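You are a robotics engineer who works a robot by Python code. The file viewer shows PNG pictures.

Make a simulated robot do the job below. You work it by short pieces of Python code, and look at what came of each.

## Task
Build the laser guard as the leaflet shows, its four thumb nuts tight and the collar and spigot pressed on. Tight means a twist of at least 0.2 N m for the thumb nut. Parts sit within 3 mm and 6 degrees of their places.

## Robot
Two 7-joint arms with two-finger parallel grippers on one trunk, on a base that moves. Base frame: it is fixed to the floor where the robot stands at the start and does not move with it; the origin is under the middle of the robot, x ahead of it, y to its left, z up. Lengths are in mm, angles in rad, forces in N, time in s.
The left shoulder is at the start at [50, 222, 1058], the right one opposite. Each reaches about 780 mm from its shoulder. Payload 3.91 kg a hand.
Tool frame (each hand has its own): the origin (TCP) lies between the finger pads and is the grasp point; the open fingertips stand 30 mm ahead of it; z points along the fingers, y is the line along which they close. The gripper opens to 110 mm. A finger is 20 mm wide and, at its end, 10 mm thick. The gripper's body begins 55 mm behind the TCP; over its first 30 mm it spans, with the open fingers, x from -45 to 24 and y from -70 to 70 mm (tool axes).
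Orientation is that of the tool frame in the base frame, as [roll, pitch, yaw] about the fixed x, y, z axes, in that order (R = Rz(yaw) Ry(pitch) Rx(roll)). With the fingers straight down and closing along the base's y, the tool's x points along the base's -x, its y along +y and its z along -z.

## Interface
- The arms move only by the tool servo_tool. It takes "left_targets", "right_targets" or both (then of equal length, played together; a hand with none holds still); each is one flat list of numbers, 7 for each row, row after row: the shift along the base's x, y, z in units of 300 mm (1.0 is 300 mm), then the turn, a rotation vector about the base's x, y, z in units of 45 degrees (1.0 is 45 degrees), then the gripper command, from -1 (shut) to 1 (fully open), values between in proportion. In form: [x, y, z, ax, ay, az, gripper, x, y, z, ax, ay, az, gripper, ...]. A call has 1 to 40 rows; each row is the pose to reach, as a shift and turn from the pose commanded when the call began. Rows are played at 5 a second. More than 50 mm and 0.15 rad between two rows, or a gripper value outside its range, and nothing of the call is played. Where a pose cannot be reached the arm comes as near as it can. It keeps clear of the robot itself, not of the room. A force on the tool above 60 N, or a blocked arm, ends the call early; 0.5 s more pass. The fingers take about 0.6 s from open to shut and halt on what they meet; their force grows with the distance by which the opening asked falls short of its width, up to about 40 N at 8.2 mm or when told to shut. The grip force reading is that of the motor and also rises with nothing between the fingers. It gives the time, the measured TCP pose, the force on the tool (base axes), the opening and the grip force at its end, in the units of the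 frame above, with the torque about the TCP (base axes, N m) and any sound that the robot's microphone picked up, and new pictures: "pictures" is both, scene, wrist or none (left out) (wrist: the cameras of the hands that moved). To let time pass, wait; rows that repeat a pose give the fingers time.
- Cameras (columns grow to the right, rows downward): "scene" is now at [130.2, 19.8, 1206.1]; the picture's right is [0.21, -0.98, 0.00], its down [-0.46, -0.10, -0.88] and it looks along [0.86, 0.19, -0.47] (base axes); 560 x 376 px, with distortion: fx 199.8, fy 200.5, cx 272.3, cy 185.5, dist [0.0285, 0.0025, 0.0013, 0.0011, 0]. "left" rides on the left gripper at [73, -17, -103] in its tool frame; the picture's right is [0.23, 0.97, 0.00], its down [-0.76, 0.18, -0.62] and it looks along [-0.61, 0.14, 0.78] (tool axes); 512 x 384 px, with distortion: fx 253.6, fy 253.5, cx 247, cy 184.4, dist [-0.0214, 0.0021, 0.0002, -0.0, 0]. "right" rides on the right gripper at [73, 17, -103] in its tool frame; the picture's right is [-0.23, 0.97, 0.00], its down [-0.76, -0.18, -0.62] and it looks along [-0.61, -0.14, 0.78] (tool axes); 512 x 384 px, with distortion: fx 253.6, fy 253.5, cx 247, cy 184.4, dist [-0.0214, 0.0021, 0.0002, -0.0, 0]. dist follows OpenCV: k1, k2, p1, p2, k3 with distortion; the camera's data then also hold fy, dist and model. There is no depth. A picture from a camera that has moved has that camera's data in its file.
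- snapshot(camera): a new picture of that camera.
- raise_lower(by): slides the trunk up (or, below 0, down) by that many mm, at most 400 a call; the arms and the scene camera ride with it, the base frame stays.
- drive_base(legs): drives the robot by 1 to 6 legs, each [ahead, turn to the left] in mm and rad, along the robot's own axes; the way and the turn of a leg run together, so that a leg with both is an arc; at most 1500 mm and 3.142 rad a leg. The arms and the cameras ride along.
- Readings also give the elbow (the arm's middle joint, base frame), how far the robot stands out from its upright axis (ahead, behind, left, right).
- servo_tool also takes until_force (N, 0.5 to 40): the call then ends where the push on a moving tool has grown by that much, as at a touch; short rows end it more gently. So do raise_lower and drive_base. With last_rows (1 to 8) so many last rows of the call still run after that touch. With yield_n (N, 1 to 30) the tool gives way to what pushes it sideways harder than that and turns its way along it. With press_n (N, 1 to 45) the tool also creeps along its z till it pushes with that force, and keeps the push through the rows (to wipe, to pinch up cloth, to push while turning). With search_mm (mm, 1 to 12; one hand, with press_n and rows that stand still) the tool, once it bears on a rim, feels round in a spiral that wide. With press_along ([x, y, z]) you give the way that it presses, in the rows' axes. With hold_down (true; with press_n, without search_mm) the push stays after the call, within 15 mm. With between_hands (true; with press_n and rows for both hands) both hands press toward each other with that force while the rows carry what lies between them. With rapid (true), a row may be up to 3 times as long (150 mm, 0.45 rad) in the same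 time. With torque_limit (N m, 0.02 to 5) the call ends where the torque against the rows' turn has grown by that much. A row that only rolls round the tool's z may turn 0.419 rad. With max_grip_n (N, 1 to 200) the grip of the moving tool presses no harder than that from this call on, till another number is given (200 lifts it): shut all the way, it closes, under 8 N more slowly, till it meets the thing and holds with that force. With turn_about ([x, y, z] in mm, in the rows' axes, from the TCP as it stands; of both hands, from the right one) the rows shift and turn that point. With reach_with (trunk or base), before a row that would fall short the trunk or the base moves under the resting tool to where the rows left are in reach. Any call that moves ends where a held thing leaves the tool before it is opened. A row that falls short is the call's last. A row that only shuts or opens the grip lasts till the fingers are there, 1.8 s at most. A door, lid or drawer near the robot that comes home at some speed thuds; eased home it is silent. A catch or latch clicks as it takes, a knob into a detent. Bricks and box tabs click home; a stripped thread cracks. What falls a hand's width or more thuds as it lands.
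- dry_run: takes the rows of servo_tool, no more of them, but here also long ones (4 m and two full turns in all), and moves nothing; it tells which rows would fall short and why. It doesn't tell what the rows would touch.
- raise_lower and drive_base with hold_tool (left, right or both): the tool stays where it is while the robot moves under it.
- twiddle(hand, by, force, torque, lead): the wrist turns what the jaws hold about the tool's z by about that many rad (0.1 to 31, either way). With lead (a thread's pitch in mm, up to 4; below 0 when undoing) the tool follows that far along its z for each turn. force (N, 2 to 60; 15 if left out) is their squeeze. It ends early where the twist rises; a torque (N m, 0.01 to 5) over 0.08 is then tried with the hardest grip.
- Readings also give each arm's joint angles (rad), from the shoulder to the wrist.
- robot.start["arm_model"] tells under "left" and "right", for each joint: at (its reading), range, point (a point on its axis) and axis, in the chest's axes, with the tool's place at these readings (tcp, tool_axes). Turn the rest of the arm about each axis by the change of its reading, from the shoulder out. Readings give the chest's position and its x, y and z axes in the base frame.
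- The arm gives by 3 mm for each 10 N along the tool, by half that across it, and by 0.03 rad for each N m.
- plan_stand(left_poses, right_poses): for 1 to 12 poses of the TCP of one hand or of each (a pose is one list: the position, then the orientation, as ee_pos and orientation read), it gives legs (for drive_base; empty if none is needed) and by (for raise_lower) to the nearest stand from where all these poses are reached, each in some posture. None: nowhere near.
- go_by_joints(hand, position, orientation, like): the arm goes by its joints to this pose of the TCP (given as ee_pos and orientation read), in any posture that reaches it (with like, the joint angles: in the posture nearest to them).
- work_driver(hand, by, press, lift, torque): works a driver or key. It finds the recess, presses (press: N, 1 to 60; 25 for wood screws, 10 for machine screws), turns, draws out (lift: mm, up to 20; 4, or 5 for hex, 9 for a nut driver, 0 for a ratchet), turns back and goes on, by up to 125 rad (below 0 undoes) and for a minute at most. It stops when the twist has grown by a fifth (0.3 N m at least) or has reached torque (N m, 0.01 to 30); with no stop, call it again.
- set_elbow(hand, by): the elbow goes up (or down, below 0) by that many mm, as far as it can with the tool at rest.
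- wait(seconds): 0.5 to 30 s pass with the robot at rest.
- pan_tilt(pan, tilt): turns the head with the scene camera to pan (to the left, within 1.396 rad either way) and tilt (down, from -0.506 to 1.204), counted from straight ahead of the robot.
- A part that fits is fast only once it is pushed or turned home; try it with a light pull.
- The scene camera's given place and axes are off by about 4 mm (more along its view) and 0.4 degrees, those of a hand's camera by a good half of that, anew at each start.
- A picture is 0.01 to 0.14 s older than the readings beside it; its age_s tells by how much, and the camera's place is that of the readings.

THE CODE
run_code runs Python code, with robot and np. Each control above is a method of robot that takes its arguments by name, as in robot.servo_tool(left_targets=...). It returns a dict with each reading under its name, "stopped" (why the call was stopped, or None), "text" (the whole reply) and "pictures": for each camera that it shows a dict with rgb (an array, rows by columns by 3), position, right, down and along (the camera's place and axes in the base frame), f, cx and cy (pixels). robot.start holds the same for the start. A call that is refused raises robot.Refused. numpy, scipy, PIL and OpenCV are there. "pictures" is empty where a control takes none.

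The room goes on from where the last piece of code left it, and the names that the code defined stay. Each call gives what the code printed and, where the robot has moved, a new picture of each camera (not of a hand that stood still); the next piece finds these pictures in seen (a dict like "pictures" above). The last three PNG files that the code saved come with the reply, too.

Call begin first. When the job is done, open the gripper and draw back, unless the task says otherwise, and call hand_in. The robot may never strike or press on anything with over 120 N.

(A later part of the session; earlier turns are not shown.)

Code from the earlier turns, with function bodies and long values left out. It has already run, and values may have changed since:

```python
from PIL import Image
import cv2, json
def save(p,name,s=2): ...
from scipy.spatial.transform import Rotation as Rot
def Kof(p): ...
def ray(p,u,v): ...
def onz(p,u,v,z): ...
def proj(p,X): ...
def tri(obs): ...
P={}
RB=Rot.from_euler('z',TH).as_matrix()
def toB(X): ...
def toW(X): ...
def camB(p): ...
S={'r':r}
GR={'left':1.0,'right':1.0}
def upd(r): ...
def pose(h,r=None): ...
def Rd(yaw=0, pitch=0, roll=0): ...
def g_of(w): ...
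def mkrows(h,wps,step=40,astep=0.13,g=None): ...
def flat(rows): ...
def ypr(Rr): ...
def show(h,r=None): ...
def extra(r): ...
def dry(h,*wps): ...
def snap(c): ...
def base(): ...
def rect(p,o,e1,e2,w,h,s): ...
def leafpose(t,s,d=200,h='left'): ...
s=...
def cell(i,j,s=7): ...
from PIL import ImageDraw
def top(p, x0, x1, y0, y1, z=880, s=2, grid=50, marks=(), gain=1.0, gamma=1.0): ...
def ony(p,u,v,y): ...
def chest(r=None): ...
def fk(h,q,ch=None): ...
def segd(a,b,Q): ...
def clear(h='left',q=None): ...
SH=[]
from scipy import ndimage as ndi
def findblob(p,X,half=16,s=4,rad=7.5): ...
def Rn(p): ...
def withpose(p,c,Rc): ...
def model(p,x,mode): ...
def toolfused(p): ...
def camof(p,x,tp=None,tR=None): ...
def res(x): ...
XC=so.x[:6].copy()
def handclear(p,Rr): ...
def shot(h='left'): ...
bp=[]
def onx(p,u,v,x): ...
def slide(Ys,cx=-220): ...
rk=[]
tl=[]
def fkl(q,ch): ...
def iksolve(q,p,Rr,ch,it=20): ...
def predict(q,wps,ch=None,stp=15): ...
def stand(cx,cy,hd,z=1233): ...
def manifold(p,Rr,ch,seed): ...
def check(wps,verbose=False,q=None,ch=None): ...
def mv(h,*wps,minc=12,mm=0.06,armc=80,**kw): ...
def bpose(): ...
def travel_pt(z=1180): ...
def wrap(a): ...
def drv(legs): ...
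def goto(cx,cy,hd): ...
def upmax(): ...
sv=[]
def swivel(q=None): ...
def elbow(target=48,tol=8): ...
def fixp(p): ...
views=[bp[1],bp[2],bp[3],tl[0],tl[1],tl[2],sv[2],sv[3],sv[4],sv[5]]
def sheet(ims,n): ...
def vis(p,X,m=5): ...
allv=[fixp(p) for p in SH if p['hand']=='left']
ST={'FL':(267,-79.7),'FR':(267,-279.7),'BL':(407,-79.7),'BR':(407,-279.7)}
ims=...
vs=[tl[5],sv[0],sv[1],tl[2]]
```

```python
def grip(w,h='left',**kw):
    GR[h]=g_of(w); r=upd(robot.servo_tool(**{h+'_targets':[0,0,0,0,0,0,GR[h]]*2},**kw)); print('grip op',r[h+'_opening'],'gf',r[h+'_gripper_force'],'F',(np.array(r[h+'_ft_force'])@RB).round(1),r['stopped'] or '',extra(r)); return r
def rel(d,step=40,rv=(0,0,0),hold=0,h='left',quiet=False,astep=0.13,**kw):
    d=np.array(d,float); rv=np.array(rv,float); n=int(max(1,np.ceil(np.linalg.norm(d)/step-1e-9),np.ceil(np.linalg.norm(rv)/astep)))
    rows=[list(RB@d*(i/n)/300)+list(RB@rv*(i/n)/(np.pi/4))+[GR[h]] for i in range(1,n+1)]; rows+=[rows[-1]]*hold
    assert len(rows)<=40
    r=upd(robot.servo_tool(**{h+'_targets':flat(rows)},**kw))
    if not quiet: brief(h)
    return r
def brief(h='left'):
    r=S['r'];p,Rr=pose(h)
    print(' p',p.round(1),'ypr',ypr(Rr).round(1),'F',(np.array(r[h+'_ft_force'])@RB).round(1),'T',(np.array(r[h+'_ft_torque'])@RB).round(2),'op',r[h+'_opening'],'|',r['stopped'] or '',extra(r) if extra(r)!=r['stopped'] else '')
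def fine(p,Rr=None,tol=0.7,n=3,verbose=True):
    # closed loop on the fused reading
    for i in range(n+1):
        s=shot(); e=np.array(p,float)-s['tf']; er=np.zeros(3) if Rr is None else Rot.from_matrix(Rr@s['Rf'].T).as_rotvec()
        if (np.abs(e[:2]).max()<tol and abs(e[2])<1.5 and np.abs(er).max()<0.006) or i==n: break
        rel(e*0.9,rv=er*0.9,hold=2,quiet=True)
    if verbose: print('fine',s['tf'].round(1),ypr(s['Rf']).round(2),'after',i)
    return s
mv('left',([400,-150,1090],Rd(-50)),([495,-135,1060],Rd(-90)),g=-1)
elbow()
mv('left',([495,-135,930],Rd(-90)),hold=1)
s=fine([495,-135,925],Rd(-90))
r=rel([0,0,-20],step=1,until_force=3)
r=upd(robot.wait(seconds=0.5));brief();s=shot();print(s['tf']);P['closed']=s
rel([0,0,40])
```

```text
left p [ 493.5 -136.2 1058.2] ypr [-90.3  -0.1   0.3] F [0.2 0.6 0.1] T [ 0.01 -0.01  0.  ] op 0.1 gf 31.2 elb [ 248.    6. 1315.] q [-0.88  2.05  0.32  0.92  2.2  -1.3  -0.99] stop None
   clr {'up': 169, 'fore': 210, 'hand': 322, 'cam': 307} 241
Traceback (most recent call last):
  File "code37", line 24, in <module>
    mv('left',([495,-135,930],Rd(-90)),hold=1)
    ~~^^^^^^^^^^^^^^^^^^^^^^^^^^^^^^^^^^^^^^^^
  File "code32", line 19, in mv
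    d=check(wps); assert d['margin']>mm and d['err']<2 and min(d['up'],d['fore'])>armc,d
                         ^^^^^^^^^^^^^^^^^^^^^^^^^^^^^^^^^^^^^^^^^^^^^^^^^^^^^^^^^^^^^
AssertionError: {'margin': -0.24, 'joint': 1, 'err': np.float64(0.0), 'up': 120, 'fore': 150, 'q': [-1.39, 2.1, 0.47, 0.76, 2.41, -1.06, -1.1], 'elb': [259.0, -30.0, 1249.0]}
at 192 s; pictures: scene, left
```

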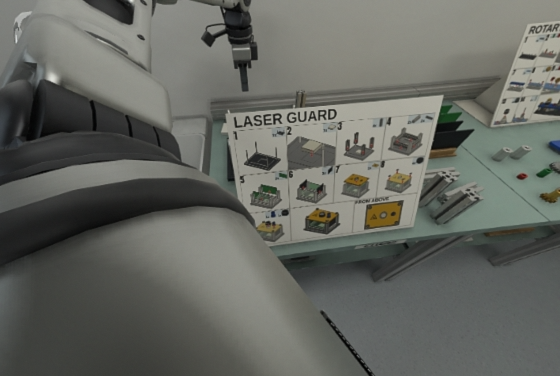

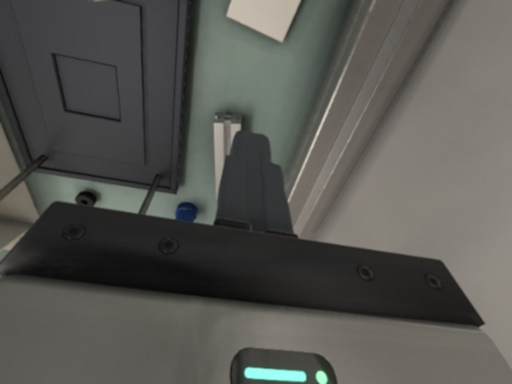

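```python
def totravel(yaw=None,z=1180,**kw):
    Rr=None if yaw is None else Rd(yaw)
    p=pose('left')[0]
    wps=[([p[0],p[1],max(p[2],z-30)],None),(travel_pt(z),Rr)]
    mv('left',*wps,quiet=True,**kw); elbow(45,6)
def tryst(sts,wps):
    for st in sts:
        print(st,check(wps,ch=stand(*st,1237)))
mv('left',([480,-120,1130],None),quiet=True)
totravel(-70);show('left');print(swivel())
tryst([(-253,-89,h) for h in(-70,-80,-90,-100)],[([495,-135,1100],Rd(-90)),([495,-135,910],None),([495,-64,950],Rd(-99.5)),([495,-64,916],None),([495,-64,1080],None),([337,-180,1080],Rd(-90)),([337,-180,925],None)])
```

```text
elbow 73 -> 46 [-0.1   2.24 -0.36  1.32  2.35 -1.37 -0.6 ]
left p [ 425.   -83.8 1178.5] ypr [-69.7  -0.2  -0.2] F [ 0.1  0.6 -0.3] T [ 0.   -0.01  0.01] op 0.1 gf 31.3 elb [ 187.   69. 1415.] q [-0.1   2.24 -0.36  1.32  2.35 -1.37 -0.6 ] stop None
(np.float64(46.29401603208182), np.float64(158.11033443765515))
(-253, -89, -70) {'margin': 0.01, 'joint': 1, 'err': np.float64(0.1), 'up': 112, 'fore': 144, 'q': [-0.61, 2.22, -0.53, 1.77, 2.45, -0.44, -0.7], 'elb': [239.0, -83.0, 1369.0]}
(-253, -89, -80) {'margin': 0.09, 'joint': 2, 'err': np.float64(0.2), 'up': 105, 'fore': 145, 'q': [-0.19, 2.11, -1.01, 1.82, 2.36, -0.42, -0.71], 'elb': [240.0, -90.0, 1372.0]}
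(-253, -89, -90) {'margin': 0.03, 'joint': 2, 'err': np.float64(0.2), 'up': 107, 'fore': 142, 'q': [0.28, 2.13, -1.55, 1.83, 2.34, -0.42, -0.81], 'elb': [232.0, -100.0, 1372.0]}
(-253, -89, -100) {'margin': -0.08, 'joint': 2, 'err': np.float64(0.2), 'up': 81, 'fore': 106, 'q': [0.72, 2.26, -2.0, 1.78, 2.27, -0.48, -0.88], 'elb': [216.0, -99.0, 1364.0]}
at 196 s; pictures: scene, left
```

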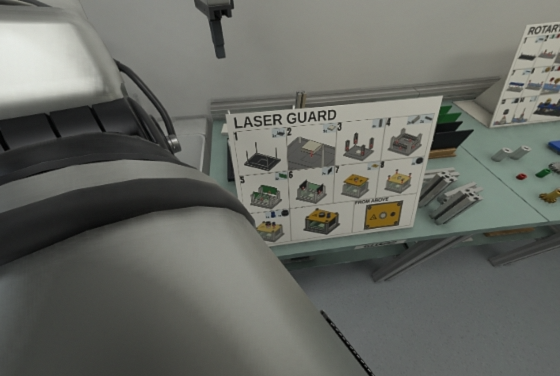

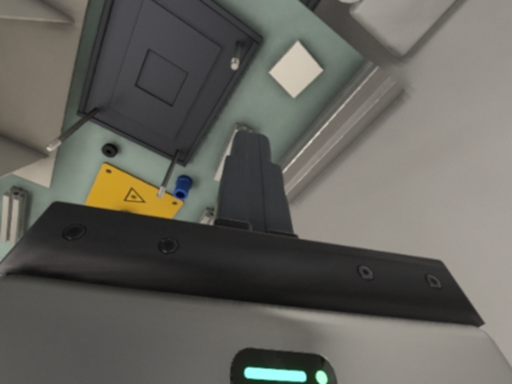

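```python
def turn(hd):
    c,h0=bpose(); drv([[0,wrap(np.radians(hd)-h0)]]); base()
turn(-80);upmax()
mv('left',([495,-135,1100],Rd(-90)));elbow(48)
mv('left',([495,-135,930],Rd(-90)),hold=1)
s=fine([495,-135,925],Rd(-90))
r=rel([0,0,-20],step=1,until_force=3)
r=upd(robot.wait(seconds=0.5));brief();s=shot();print(s['tf']);P['closed']=s
rel([0,0,40])
```

```text
base [-254.   -87.7    0. ] -80.11 chest z 1239.7 [-482.0, 1.0] [385.0, 293.0, 651.0, 526.0]
left p [ 496.2 -135.2 1099.7] ypr [-90.2   0.1   0. ] F [-1.3 -0.2  0.7] T [ 0.04 -0.02  0.01] op 0.1 gf 31.6 elb [ 240.  -25. 1351.] q [ 0.35  2.02 -1.01  1.04  2.28 -1.31 -1.11] stop None
   clr {'up': 166, 'fore': 228, 'hand': 326, 'cam': 316} 244
left p [ 492.4 -137.2  930.8] ypr [-90.   -0.1  -0. ] F [-0.8  0.6  0.6] T [ 0.02 -0.03  0.  ] op 0.1 gf 30.8 elb [ 264.  -43. 1267.] q [ 0.36  1.73 -1.25  0.98  2.28 -0.99 -1.12] stop None
   clr {'up': 117, 'fore': 163, 'hand': 290, 'cam': 327} 213
fine [ 496.  -134.3  925.5] [-9.017e+01 -9.000e-02  6.000e-02] after 3
 p [ 495.2 -133.8  910.1] ypr [-90.2  -0.1  -0. ] F [ 0.4 -0.4  0.2] T [-0.01 -0.02 -0.04] op 0.1 | stopped in row 17 (left hand): the force on the tool changed by as much as was asked; the commanded pose now lies on the row's line, as far along as the tool got 
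 p [ 495.3 -133.8  910.1] ypr [-90.2  -0.1   0. ] F [ 0.3 -0.3  0.3] T [-0.02 -0.01 -0.03] op 0.1 |  
[ 495.81310644 -134.54011809  909.98591064]
 p [ 495.9 -133.6  949.4] ypr [-90.2  -0.1   0. ] F [ 0.2 -0.8 -0.2] T [ 0.02 -0.01 -0.04] op 0.1 |
at 207 s; pictures: scene, right, left
```

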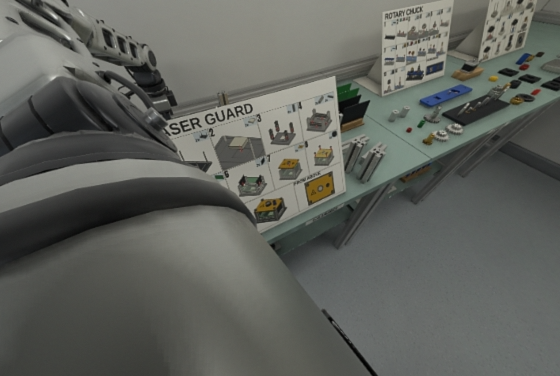

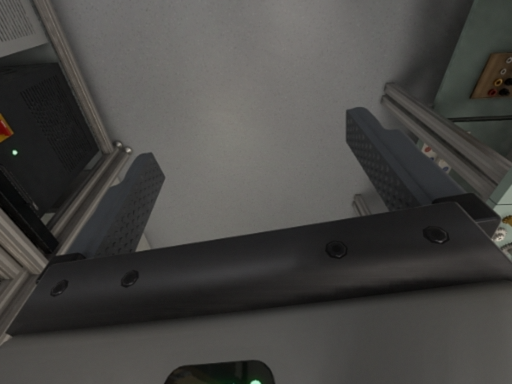

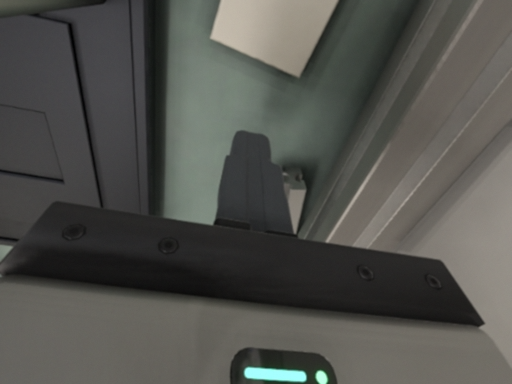

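```python
def toolcam(p):
    q=dict(p); q['position']=p['Rf'].T@(p['position']-p['tf'])
    for k in('right','down','along'): q[k]=p['Rf'].T@p[k]
    return q
def overlay(p,lines=(),pts=(),box=(130,20,390,240),s=5,gain=1,gamma=1):
    im=(np.clip((p['rgb']/255.)**gamma*gain,0,1)*255).astype('u1')
    im=Image.fromarray(im).crop(box).resize(((box[2]-box[0])*s,(box[3]-box[1])*s),Image.BICUBIC); d=ImageDraw.Draw(im,'RGBA')
    f=lambda X:[((u+.5-box[0])*s,(v+.5-box[1])*s) for u,v in proj(p,X)]
    for L in lines:
        L=np.array(L,float); L=np.vstack([np.linspace(L[i],L[i+1],6) for i in range(len(L)-1)]); d.line(f(L),fill=(255,0,0,200),width=1)
    for X in pts:
        (u,v),=f(X); d.line([(u-5,v),(u+5,v)],fill=(0,255,255,255)); d.line([(u,v-5),(u,v+5)],fill=(0,255,255,255))
    return im
tc=toolcam(P['closed'])
overlay(tc,[[[10,-10,30],[10,10,30]],[[10,0,30],[10,0,-40]],[[10,-10,30],[10,-10,10]],[[10,10,30],[10,10,10]]],box=(200,110,310,240),s=8,gain=2).save('a.png')
mv('left',([495,-135,1060],None),([495,-64.3,1060],Rd(-99.5)),g=g_of(76),quiet=True)
mv('left',([495,-64.3,960],None),quiet=True)
s=fine([495,-64.3,960],Rd(-99.5))
top(s,450,540,-110,-20,z=893,s=8,grid=10).save('b.png')
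```

```text
fine [495.3 -64.  960.2] [-9.924e+01  1.500e-01  6.000e-02] after 1
at 211 s; pictures: scene, left, a.png, b.png
```

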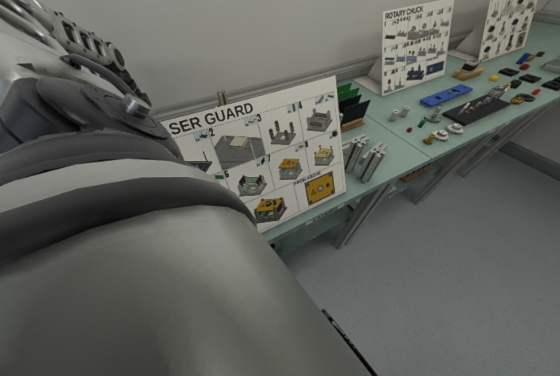

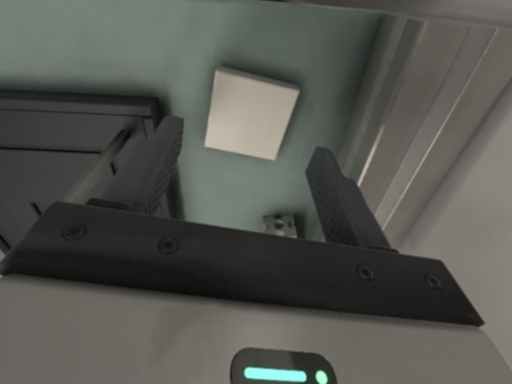

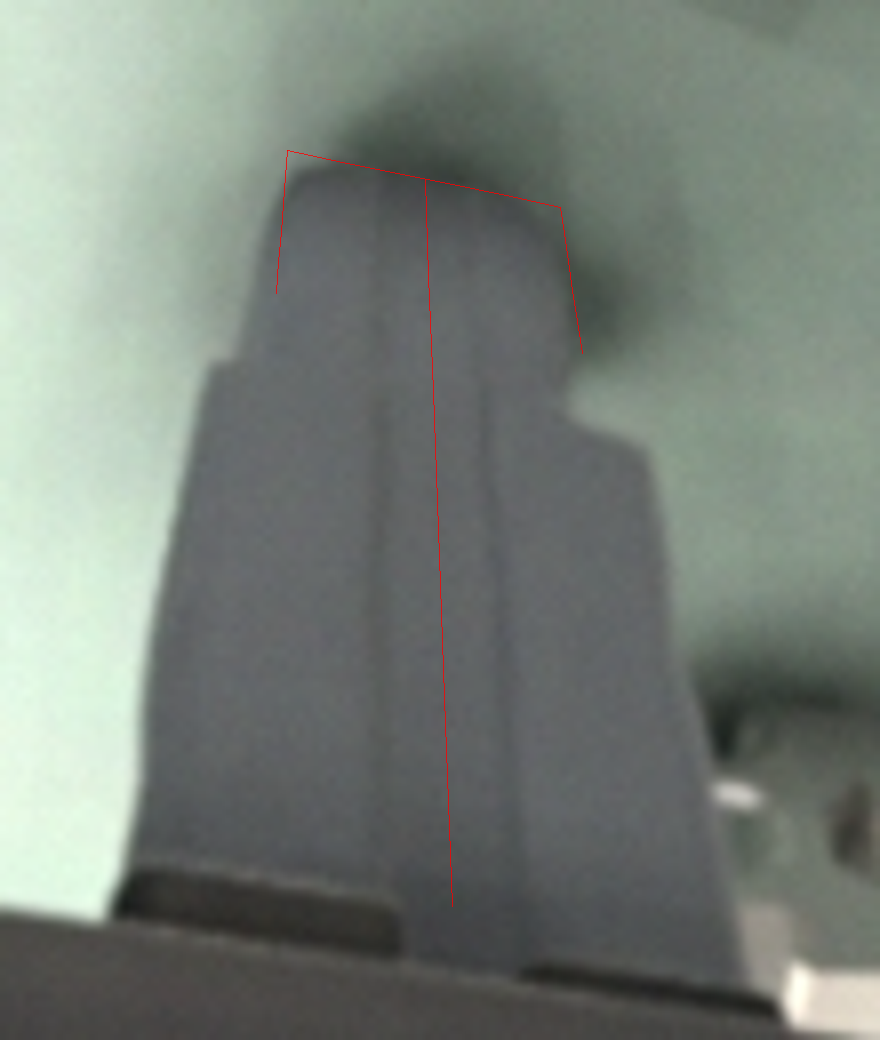

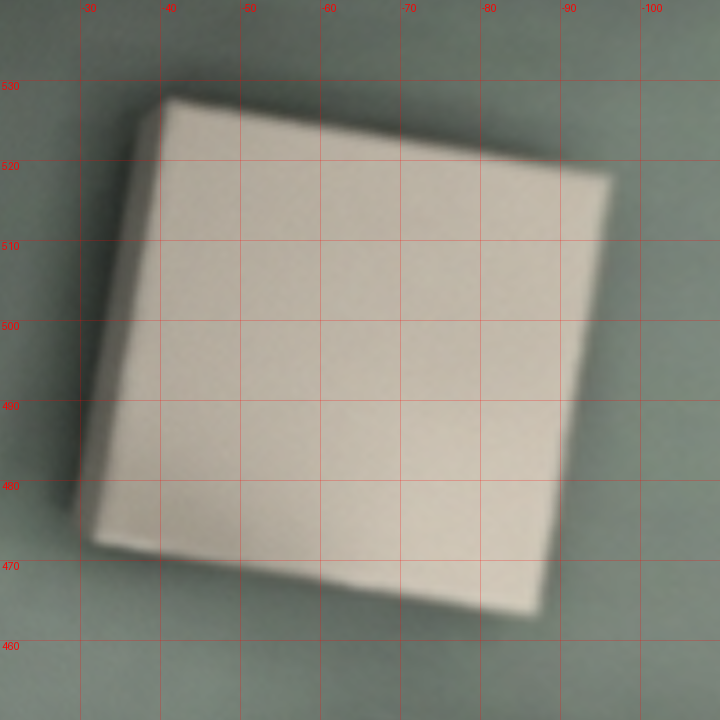

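```python
rel([0,0,-35],step=5,until_force=4)
s=fine([495.3,-64.1,916.5],Rd(-99.5))
grip(0,max_grip_n=25)
s=shot();print(s['tf'])
rel([0,0,30],step=10,hold=1)
s=shot();P['tile_in']=s
tc=toolcam(s)
# tile top in tool frame
im=rect(tc,[45,-45,24],[0,1,0],[-1,0,0],90,90,8);im=Image.fromarray(im);d=ImageDraw.Draw(im);
for a in(-28,0,28): d.line([((45+a)*8,0),((45+a)*8,720)],fill='red');d.line([(0,(45+a)*8),(720,(45+a)*8)],fill='red')
im.save('a.png')
```

```text
p [495.4 -64.  923.8] ypr [-99.3   0.1  -0. ] F [ 0.4 -0.   0. ] T [-0.01 -0.01  0.02] op 75.9 |  
fine [494.2 -64.7 916.7] [-99.68  -0.15  -0.13] after 3
grip op 55.7 gf 23.9 F [ 0.3  0.2 -0.2]  
[494.29146744 -64.79080865 916.53392992]
 p [495.4 -63.2 947.2] ypr [-99.3  -0.2  -0. ] F [-0.2 -1.  -2.9] T [-0.    0.01  0.02] op 55.7 |
at 217 s; pictures: scene, left, a.png
```

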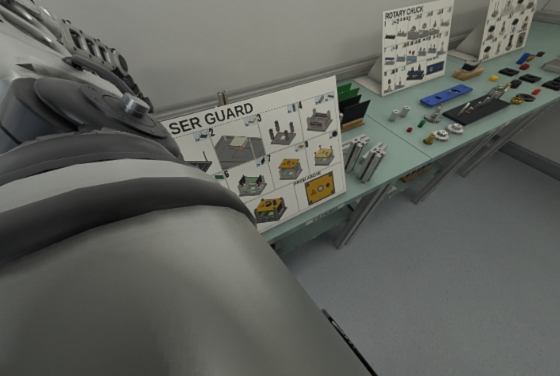

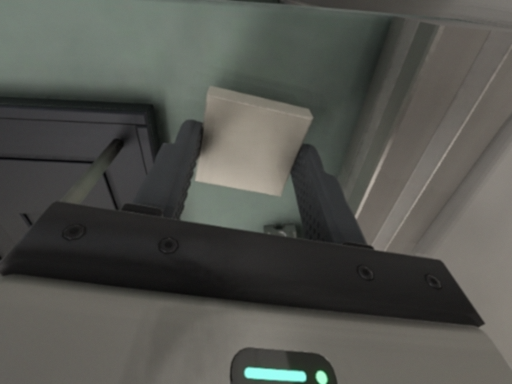

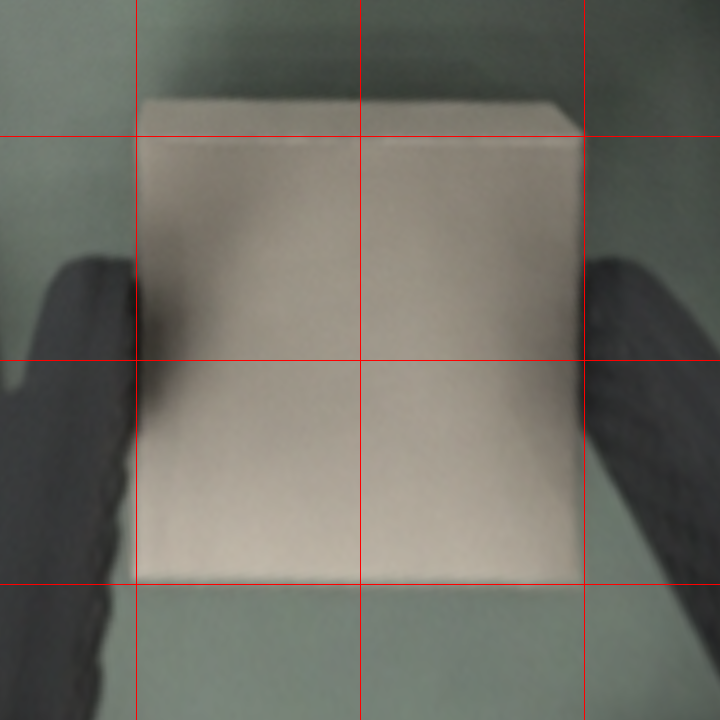

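```python
mv('left',([495,-64,1080],None),quiet=True);elbow(48)
mv('left',([337,-179.7,1080],Rd(-89.8)));elbow(48)
mv('left',([337,-179.7,950],None),step=25)
s=fine([336.9,-179.7,942],Rd(-89.8),tol=0.5)
sq=lambda c,a,b,z:[[c[0]+a,c[1]+b,z],[c[0]+a,c[1]-b,z],[c[0]-a,c[1]-b,z],[c[0]-a,c[1]+b,z],[c[0]+a,c[1]+b,z]]
overlay(s,[sq((336.9,-179.7),29.3,29.3,897)],box=(160,50,350,220),s=6,gain=1.3,gamma=0.7).save('a.png')
```

```text
left p [ 339.5 -178.1 1078.8] ypr [-90.2  -0.1   0.3] F [ 0.6 -0.1 -2. ] T [-0.04  0.03  0.01] op 55.7 gf 24.2 elb [1.79e+02 1.00e+00 1.43e+03] q [ 0.35  2.37 -1.07  1.89  2.26 -0.92 -0.67] stop None
   clr {'up': 204, 'fore': 205, 'hand': 169, 'cam': 156} 86
elbow 38 -> 47 [ 0.5   2.31 -1.09  1.89  2.12 -1.02 -0.58]
left p [ 335.3 -181.6  950.1] ypr [-90.2  -0.1   0.2] F [-0.  -0.2 -1.6] T [ 0.02 -0.01 -0.02] op 55.7 gf 24.4 elb [ 232.  -11. 1350.] q [ 0.39  2.04 -1.25  1.84  1.91 -0.72 -0.44] stop None
   clr {'up': 168, 'fore': 146, 'hand': 142, 'cam': 176} 65
fine [ 338.2 -179.3  941.7] [-89.6    0.14   0.11] after 3
at 225 s; pictures: scene, left, a.png
```

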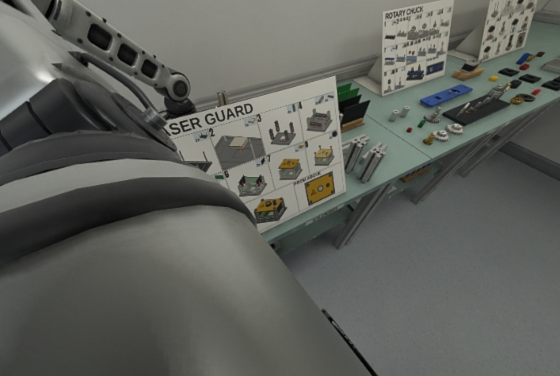

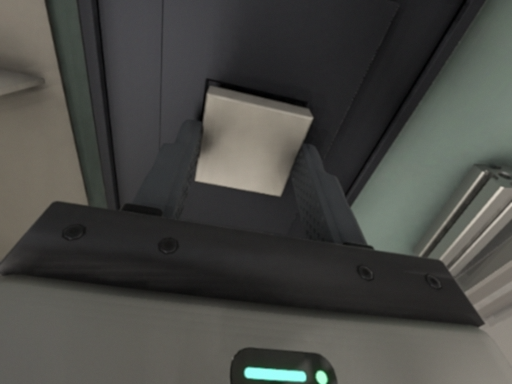

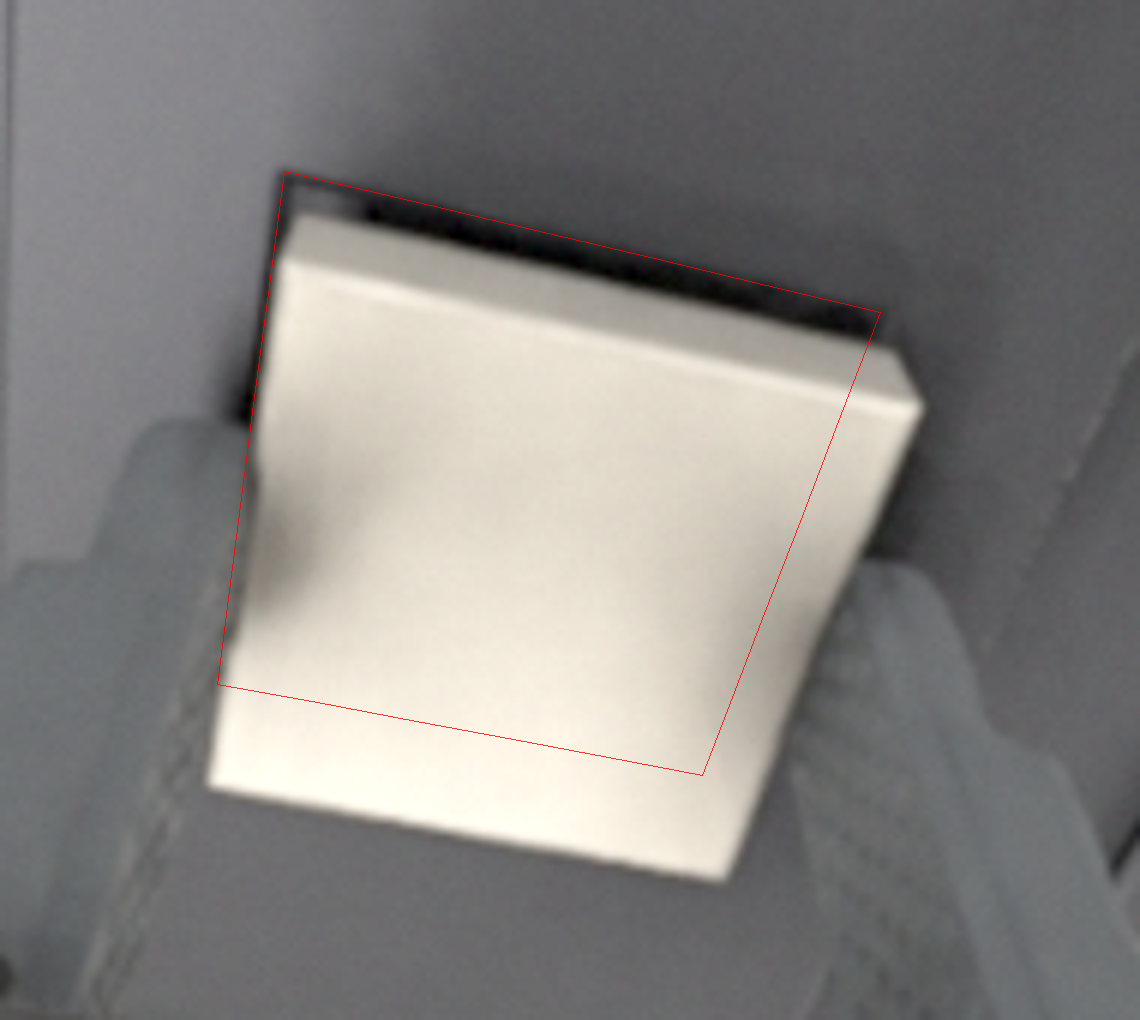

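```python
def fine(p,Rr=None,tol=0.6,n=6,verbose=True,ztol=1.5,gain=0.75,log=False):
    for i in range(n+1):
        s=shot(); e=np.array(p,float)-s['tf']; er=np.zeros(3) if Rr is None else Rot.from_matrix(Rr@s['Rf'].T).as_rotvec()
        if log: print('   e',e.round(1),np.degrees(er).round(2),S['r']['robot x, y, heading'])
        if (np.abs(e[:2]).max()<tol and abs(e[2])<ztol and np.abs(er).max()<0.007) or i==n: break
        g_=np.where(np.abs(e)>3,1,gain)
        rel(e*g_,rv=er*(1 if np.abs(er).max()>0.01 else 0.6),hold=2,quiet=True)
    if verbose: print('fine',s['tf'].round(1),ypr(s['Rf']).round(2),'after',i)
    return s
s=fine([336.9,-179.7,938],Rd(-89.8),tol=0.5,log=True)
r=rel([0,0,-16],step=1,until_force=4)
s=shot();print(s['tf'])
```

```text
e [-1.3 -0.4 -3.7] [ 0.14  0.11 -0.2 ] [424.2, -283.9, -0.749]
   e [ 0.3 -0.8 -0.8] [ 0.05  0.14 -0.19] [424.2, -283.9, -0.749]
   e [0.6 0.3 0.4] [0.05 0.07 0.41] [424.2, -283.9, -0.749]
   e [0.5 0.2 0.5] [0.05 0.16 0.37] [424.2, -283.9, -0.749]
   e [-0.8  0.4 -0.6] [-0.21 -0.4  -0.16] [424.2, -283.9, -0.749]
   e [-0.7 -0.5 -0.7] [ 0.05  0.02 -0.23] [424.2, -283.9, -0.749]
   e [-0.6  0.5  0.2] [ 0.16 -0.01 -0.1 ] [424.2, -283.9, -0.749]
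fine [ 337.5 -180.2  937.8] [-8.97e+01  1.60e-01 -1.00e-02] after 6
 p [ 336.3 -179.   932.2] ypr [-89.7   0.1  -0.1] F [-0.5 -0.4  1.4] T [0.01 0.05 0.04] op 55.7 | stopped in row 9 (left hand): the force on the tool changed by as much as was asked; the commanded pose now lies on the row's line, as far along as the tool got 
[ 336.4379031  -179.5699478   932.56825491]
at 231 s; pictures: scene, left
```

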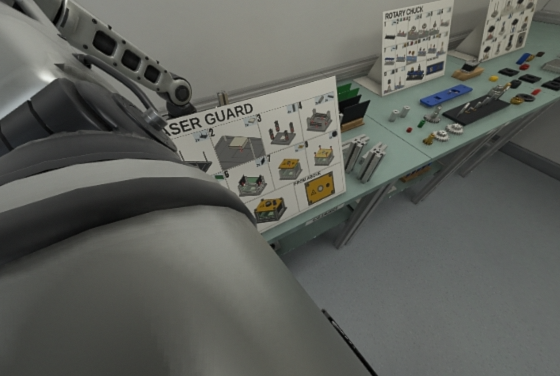

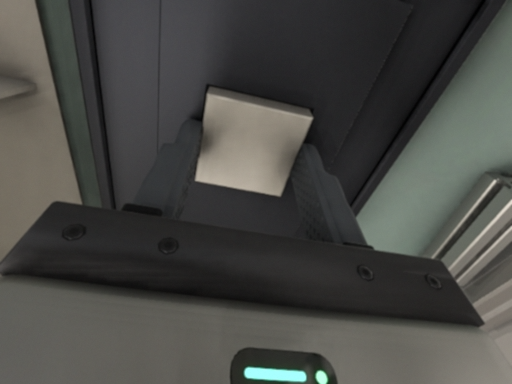

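```python
overlay(s,[],box=(160,50,350,220),s=6,gain=1.5,gamma=0.6).save('a.png')
top(s,297,377,-220,-140,z=896,s=10,grid=10,gain=1.5,gamma=0.6).save('b.png')
```

```text
at 231 s; pictures: a.png, b.png
```

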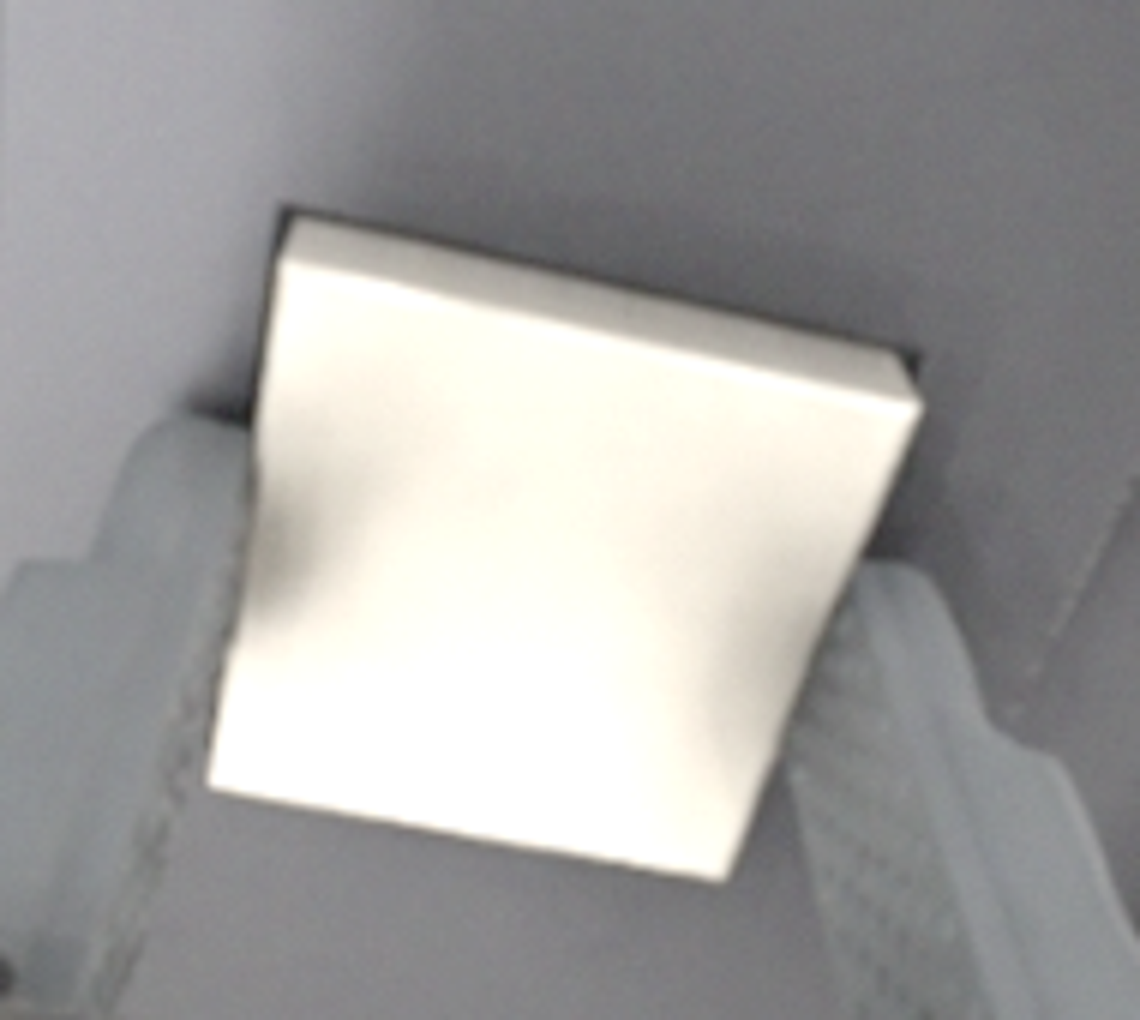

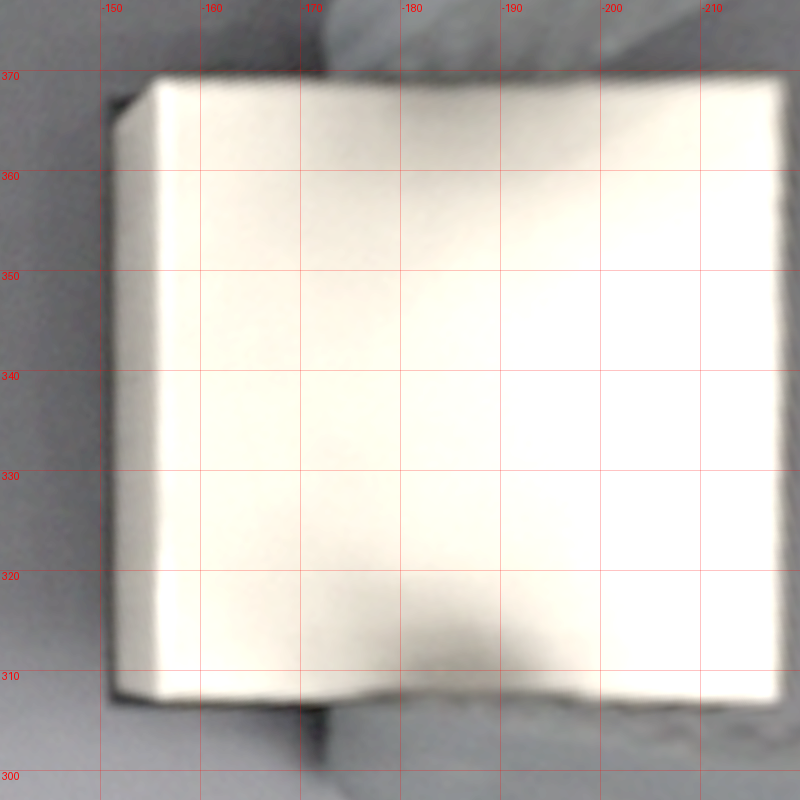

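```python
rel([0,0,0.5],hold=1)
rel([0,-5,0],step=0.5,until_force=3)
rel([0,7,0],step=0.5,until_force=3)
rel([0,-1,0],hold=1)
```

```text
p [ 336.3 -178.8  932.3] ypr [-89.7   0.1  -0.1] F [ 0.2 -0.8 -1.6] T [-0.04 -0.02  0.03] op 55.7 |  
 p [ 336.1 -181.7  932.7] ypr [-89.6   0.1   0. ] F [ 0.4  2.1 -2. ] T [0.05 0.03 0.02] op 55.7 | stopped in row 8 (left hand): the force on the tool changed by as much as was asked; the commanded pose now lies on the row's line, as far along as the tool got 
 p [ 336.  -178.6  932.6] ypr [-89.6   0.2   0.1] F [ 0.3 -1.6 -0.7] T [-0.07 -0.01  0.07] op 55.7 | stopped in row 8 (left hand): the force on the tool changed by as much as was asked; the commanded pose now lies on the row's line, as far along as the tool got 
 p [ 336.  -178.6  932.8] ypr [-89.6   0.2   0. ] F [ 0.5 -1.  -2.2] T [-0.05 -0.01  0.03] op 55.7 |
at 236 s; pictures: scene
```

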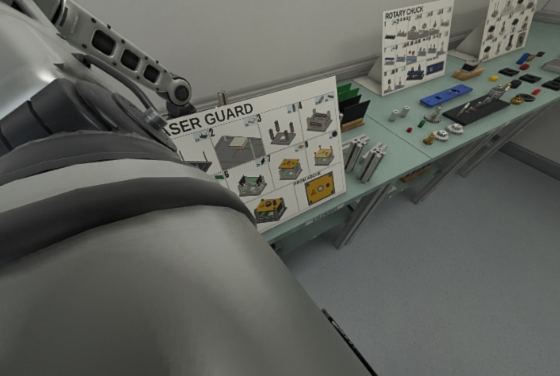

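```python
rel([0.5,-1.2,0],hold=1)
grip(72)
mv('left',([337,-180,1000],None),step=20,quiet=True)
s=shot();top(s,297,377,-220,-140,z=908,s=8,grid=10).save('a.png')
mv('left',([337,-180,1100],None))
```

```text
p [ 336.2 -180.8  932.1] ypr [-89.6   0.1   0. ] F [ 0.5  0.7 -2. ] T [ 0.02 -0.01  0.  ] op 55.7 |  
grip op 72.7 gf 0.2 F [ 0.1  0.7 -0.3]  
left p [ 336.1 -180.4 1101.8] ypr [-89.7  -0.2   0. ] F [0.2 1.9 0.1] T [-0.02 -0.01 -0.03] op 72.7 gf 0.1 elb [ 180.   29. 1416.] q [ 0.52  2.34 -1.04  1.88  2.14 -1.09 -0.57] stop None
   clr {'up': 202, 'fore': 216, 'hand': 167, 'cam': 159} 85
at 240 s; pictures: scene, left, a.png
```

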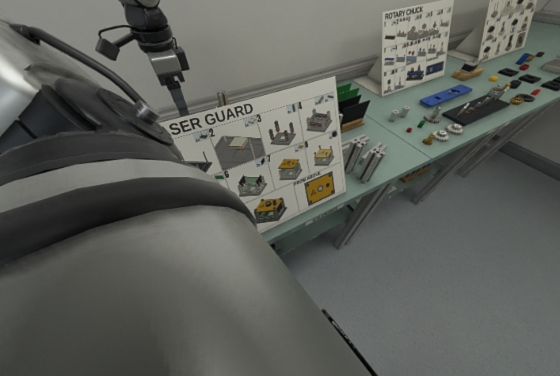

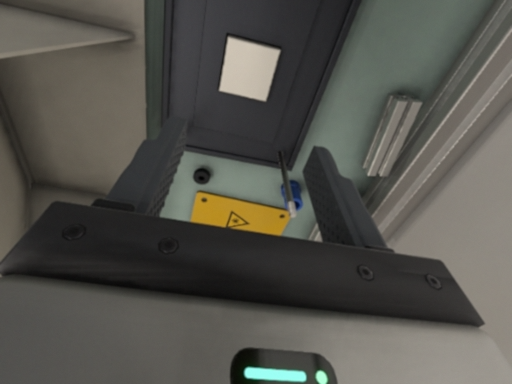

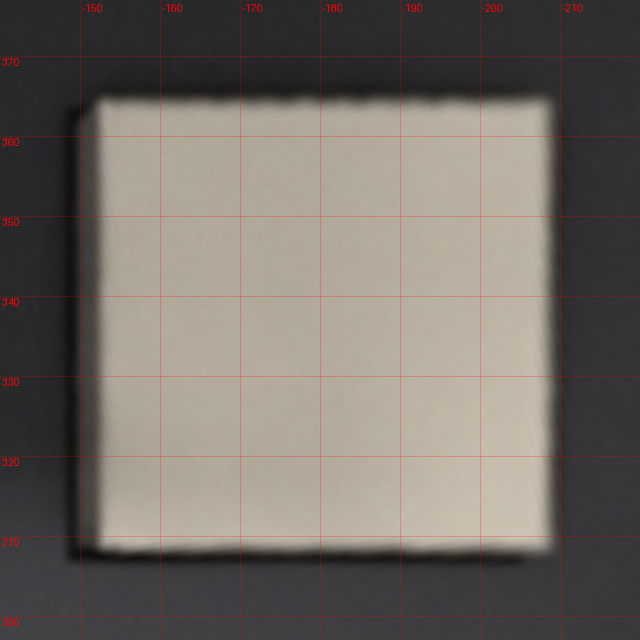

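```python
p=tl[5]
print([ony(p,*uv,-2).round() for uv in[(302,152),(305,167),(298,203)]], onz(p,250,148,880).round())
p=sv[0]
totravel(-30)
goto(-222,-270,-85)
upmax()
mv('left',([500,-335,1090],Rd(0)),g=g_of(60),hold=2);a=shot()
mv('left',([505,-290,1090],Rd(-60)),hold=2);b=shot()
sheet([top(p,505,565,-365,-305,z=980,s=10,grid=10) for p in (a,b)],2).save('a.png');print(a['position'],b['position'])
pfar=[a,b]
```

```text
[array([554.,  -2., 920.]), array([559.,  -2., 944.]), array([607.,  -2., 950.])] [575. -60. 880.]
base [-226.2 -270.9    0. ] -85.16 chest z 1239.5 [-481.0, 1.0] [391.0, 293.0, 646.0, 526.0]
left p [ 500.9 -335.3 1091.4] ypr [-0.   0.1 -0.3] F [ 0.5 -0.1  0.5] T [ 0.03  0.   -0.02] op 59.6 gf 0.1 elb [ 252. -231. 1384.] q [ 0.39  2.17 -1.26  1.23  2.44 -1.16  0.46] stop None
   clr {'up': 163, 'fore': 248, 'hand': 329, 'cam': 261} 229
left p [ 504.2 -290.1 1087.8] ypr [-60.   -0.1   0.3] F [-0.1  0.9 -0.2] T [-0.01 -0.    0.01] op 59.6 gf 0.1 elb [ 249. -185. 1366.] q [ 0.65  2.18 -1.4   1.22  2.28 -1.22 -0.61] stop None
   clr {'up': 158, 'fore': 230, 'hand': 333, 'cam': 285} 253
[ 426.40016382 -352.52962267 1192.93630171] [ 451.56022417 -235.25699781 1189.31183184]
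at 250 s; pictures: scene, right, left, a.png
```

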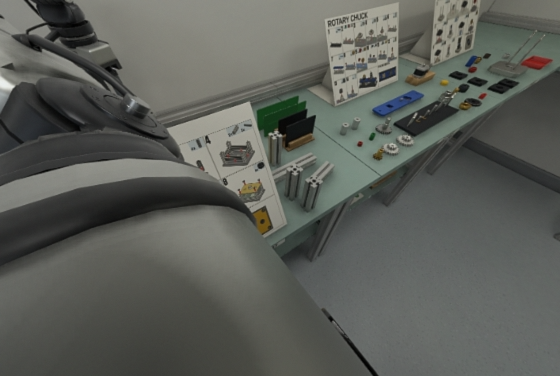

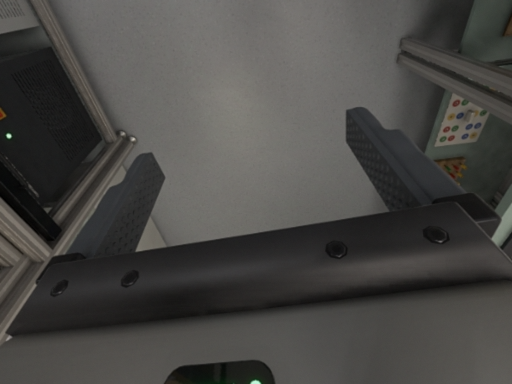

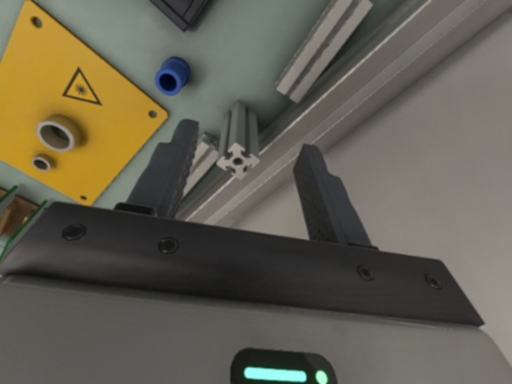

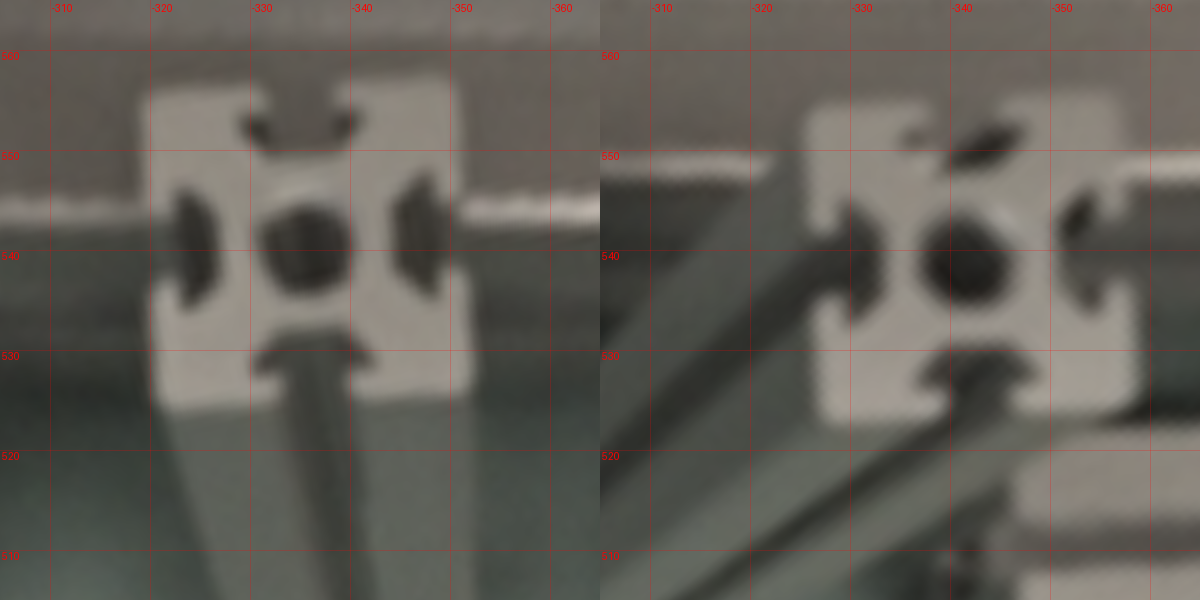

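```python
def prof(p,y,z=940,x0=540,x1=660):
    return np.array(top(p,x0,x1,y-15,y+15,z=z,s=6,grid=10))
vs=[(P['l4'],-130),(sv[5],-130),(sv[0],-130),(sv[1],-130),(P['closed'],-110),(P['tile_in'],-30),(pfar[1],-250),(rk[0],-640)]
for p,y in vs: print(p['position'].round())
sheet([prof(p,y) for p,y in vs],8).save('a.png')
def postT(s=8,half=18):
    a=(np.arange(2*half*s)+.5)/s-half; x,y=np.meshgrid(a,a); T=((abs(x)<15)&(abs(y)<15)).astype('f4')
    T[np.hypot(x,y)<4.6]=0
    for u,v in((x,y),(y,x)):
        T[(abs(u)>12.8)&(abs(v)<4)]=0
        T[(abs(u)>8.4)&(abs(u)<=12.8)&(abs(v)<np.minimum(6.5,3.3+(abs(u)-8.4)))]=0
    return T,(abs(x)<16.5)&(abs(y)<16.5)
def fitpost(p,c,z,yaw0=0,rng=8,yr=10):
    T,M=postT(6); T=ndi.gaussian_filter(T,4); best=(-9,)
    for st,ys in((0,np.arange(-yr,yr+.1,2)),(1,np.arange(-1.5,1.6,0.25))):
        y00=yaw0 if st==0 else best[1]
        for dy in ys:
            a=np.radians(y00+dy); ex=np.array([np.cos(a),np.sin(a),0]); ey=np.array([-np.sin(a),np.cos(a),0]); H=18+rng
            im=rect(p,np.array([c[0],c[1],z])-H*ex-H*ey,ex,ey,2*H,2*H,6).astype('f4').mean(2)
            sc=cv2.matchTemplate(im,T,cv2.TM_CCOEFF_NORMED,mask=M.astype('f4')); sc[~np.isfinite(sc)]=-1
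            j,i=np.unravel_index(sc.argmax(),sc.shape)
            if sc.max()>best[0]: best=(float(sc.max()),float(y00+dy),np.array([c[0],c[1],z])+(i/6-rng)*ex+(j/6-rng)*ey)
    return best
for z in(988,990,992):
    print([fitpost(p,(535,-336),z) for p in pfar])
```

```text
[ 198. -189. 1362.]
[ 247. -197. 1183.]
[ 396.  -88. 1172.]
[ 472.   54. 1172.]
[ 478.  -60. 1012.]
[ 490.   12. 1049.]
[ 452. -235. 1189.]
[ 380. -588. 1202.]
[(0.9142011404037476, 3.0, array([ 536.18251311, -336.2718179 ,  988.        ])), (0.8735796213150024, 2.75, array([ 535.76185518, -337.96571135,  988.        ]))]
[(0.9165773391723633, 3.0, array([ 535.19260623, -336.49059211,  990.        ])), (0.8771355152130127, 3.0, array([ 534.87717504, -336.84091394,  990.        ]))]
[(0.9139800667762756, 3.25, array([ 534.02995472, -336.55588862,  992.        ])), (0.8766542673110962, 3.0, array([ 534.15908606, -335.87717504,  992.        ]))]
at 250 s; pictures: a.png
```

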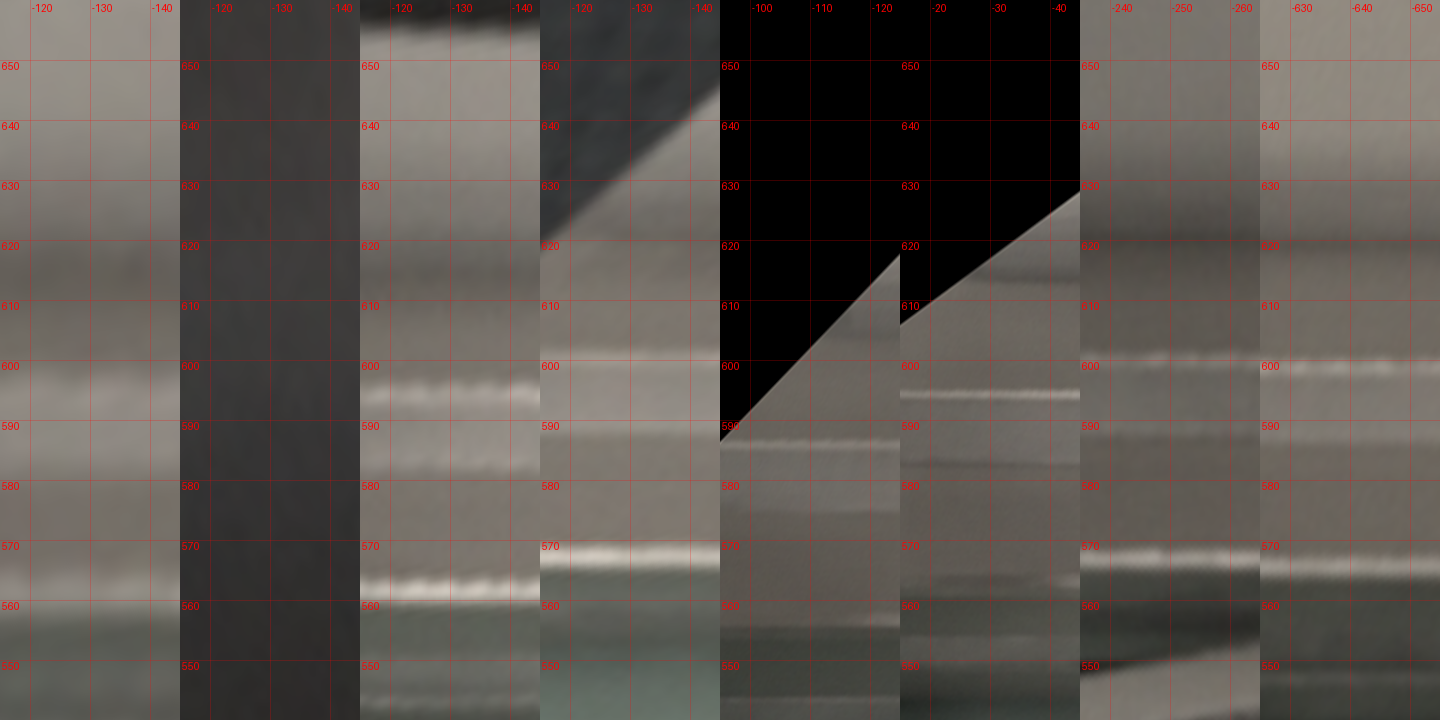

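```python
def grabpost(c,yaw,tyaw,ztop=990):
    mv('left',([c[0],c[1],1035],Rd(tyaw)),g=g_of(56),hold=1,step=30)
    s=fine([c[0],c[1],1030],Rd(tyaw),tol=1.0,n=3)
    f=fitpost(s,c,ztop,yaw0=yaw,yr=4); print('post',f)
    assert f[0]>0.7 and np.linalg.norm(f[2][:2]-c[:2])<4
    c2=f[2]; ty=tyaw+f[1]-yaw
    rel(np.r_[c2[:2]-s['tf'][:2],-25],step=6,until_force=4,quiet=True); assert not S['r']['stopped']
    rel([0,0,-20],step=5,until_force=4,quiet=True); assert not S['r']['stopped']
    s=fine([c2[0],c2[1],ztop-5],Rd(ty),tol=0.8,n=3)
    grip(0,max_grip_n=40)
    s=shot(); zg=s['tf'][2]
    rel([0,0,25],step=8,hold=1)
    s=shot(); return s,zg
mv('left',([520,-335,1080],Rd(0)),quiet=True);elbow(48)
s,zg=grabpost(np.array([534.8,-336.5]),3,3)
def inhand_post(s,zg):
    tc=toolcam(s); zt=zg-990
    f=fitpost(tc,(0,0),zt,yr=4,rng=5); print('in hand top',f)
    L=[sq(f[2],15,15,zt)]+[[[f[2][0]+15,f[2][1]+b,zt],[f[2][0]+15,f[2][1]+b,zt+110]] for b in(-15,15)]+[[[f[2][0]+15,f[2][1]-15,zt+110],[f[2][0]+15,f[2][1]+15,zt+110]]]
    overlay(tc,L,box=(185,45,315,235),s=6,gain=1.2,gamma=0.8).save('a.png'); return f
f=inhand_post(s,zg)
```

```text
elbow 38 -> 46 [ 0.53  2.06 -1.25  1.1   2.28 -1.25  0.48]
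left p [ 535.9 -337.  1034.5] ypr [ 2.8 -0.1 -0.1] F [-0.4 -0.4  0. ] T [-0.02 -0.01  0.01] op 55.1 gf 0.1 elb [ 283. -231. 1316.] q [ 0.55  1.94 -1.32  0.99  2.29 -1.2   0.49] stop None
   clr {'up': 132, 'fore': 202, 'hand': 365, 'cam': 293} 261
fine [ 533.9 -336.7 1030.2] [3.22 0.17 0.23] after 2
post (0.8807129263877869, 3.25, array([ 535.11389963, -336.14830518,  990.        ]))
fine [ 535.7 -335.8  985.1] [3.29 0.16 0.29] after 0
grip op 29.8 gf 39.8 F [ 0.7 -0.  -0.5]  
 p [ 535.2 -336.8 1008.6] ypr [ 2.7 -0.1 -0. ] F [-0.6 -0.4 -1.7] T [ 0.01 -0.02  0.  ] op 29.8 |  
in hand top (0.7548707723617554, -0.25, array([ 1.16592834, -0.17175561, -4.97199565]))
at 260 s; pictures: scene, left, a.png
```

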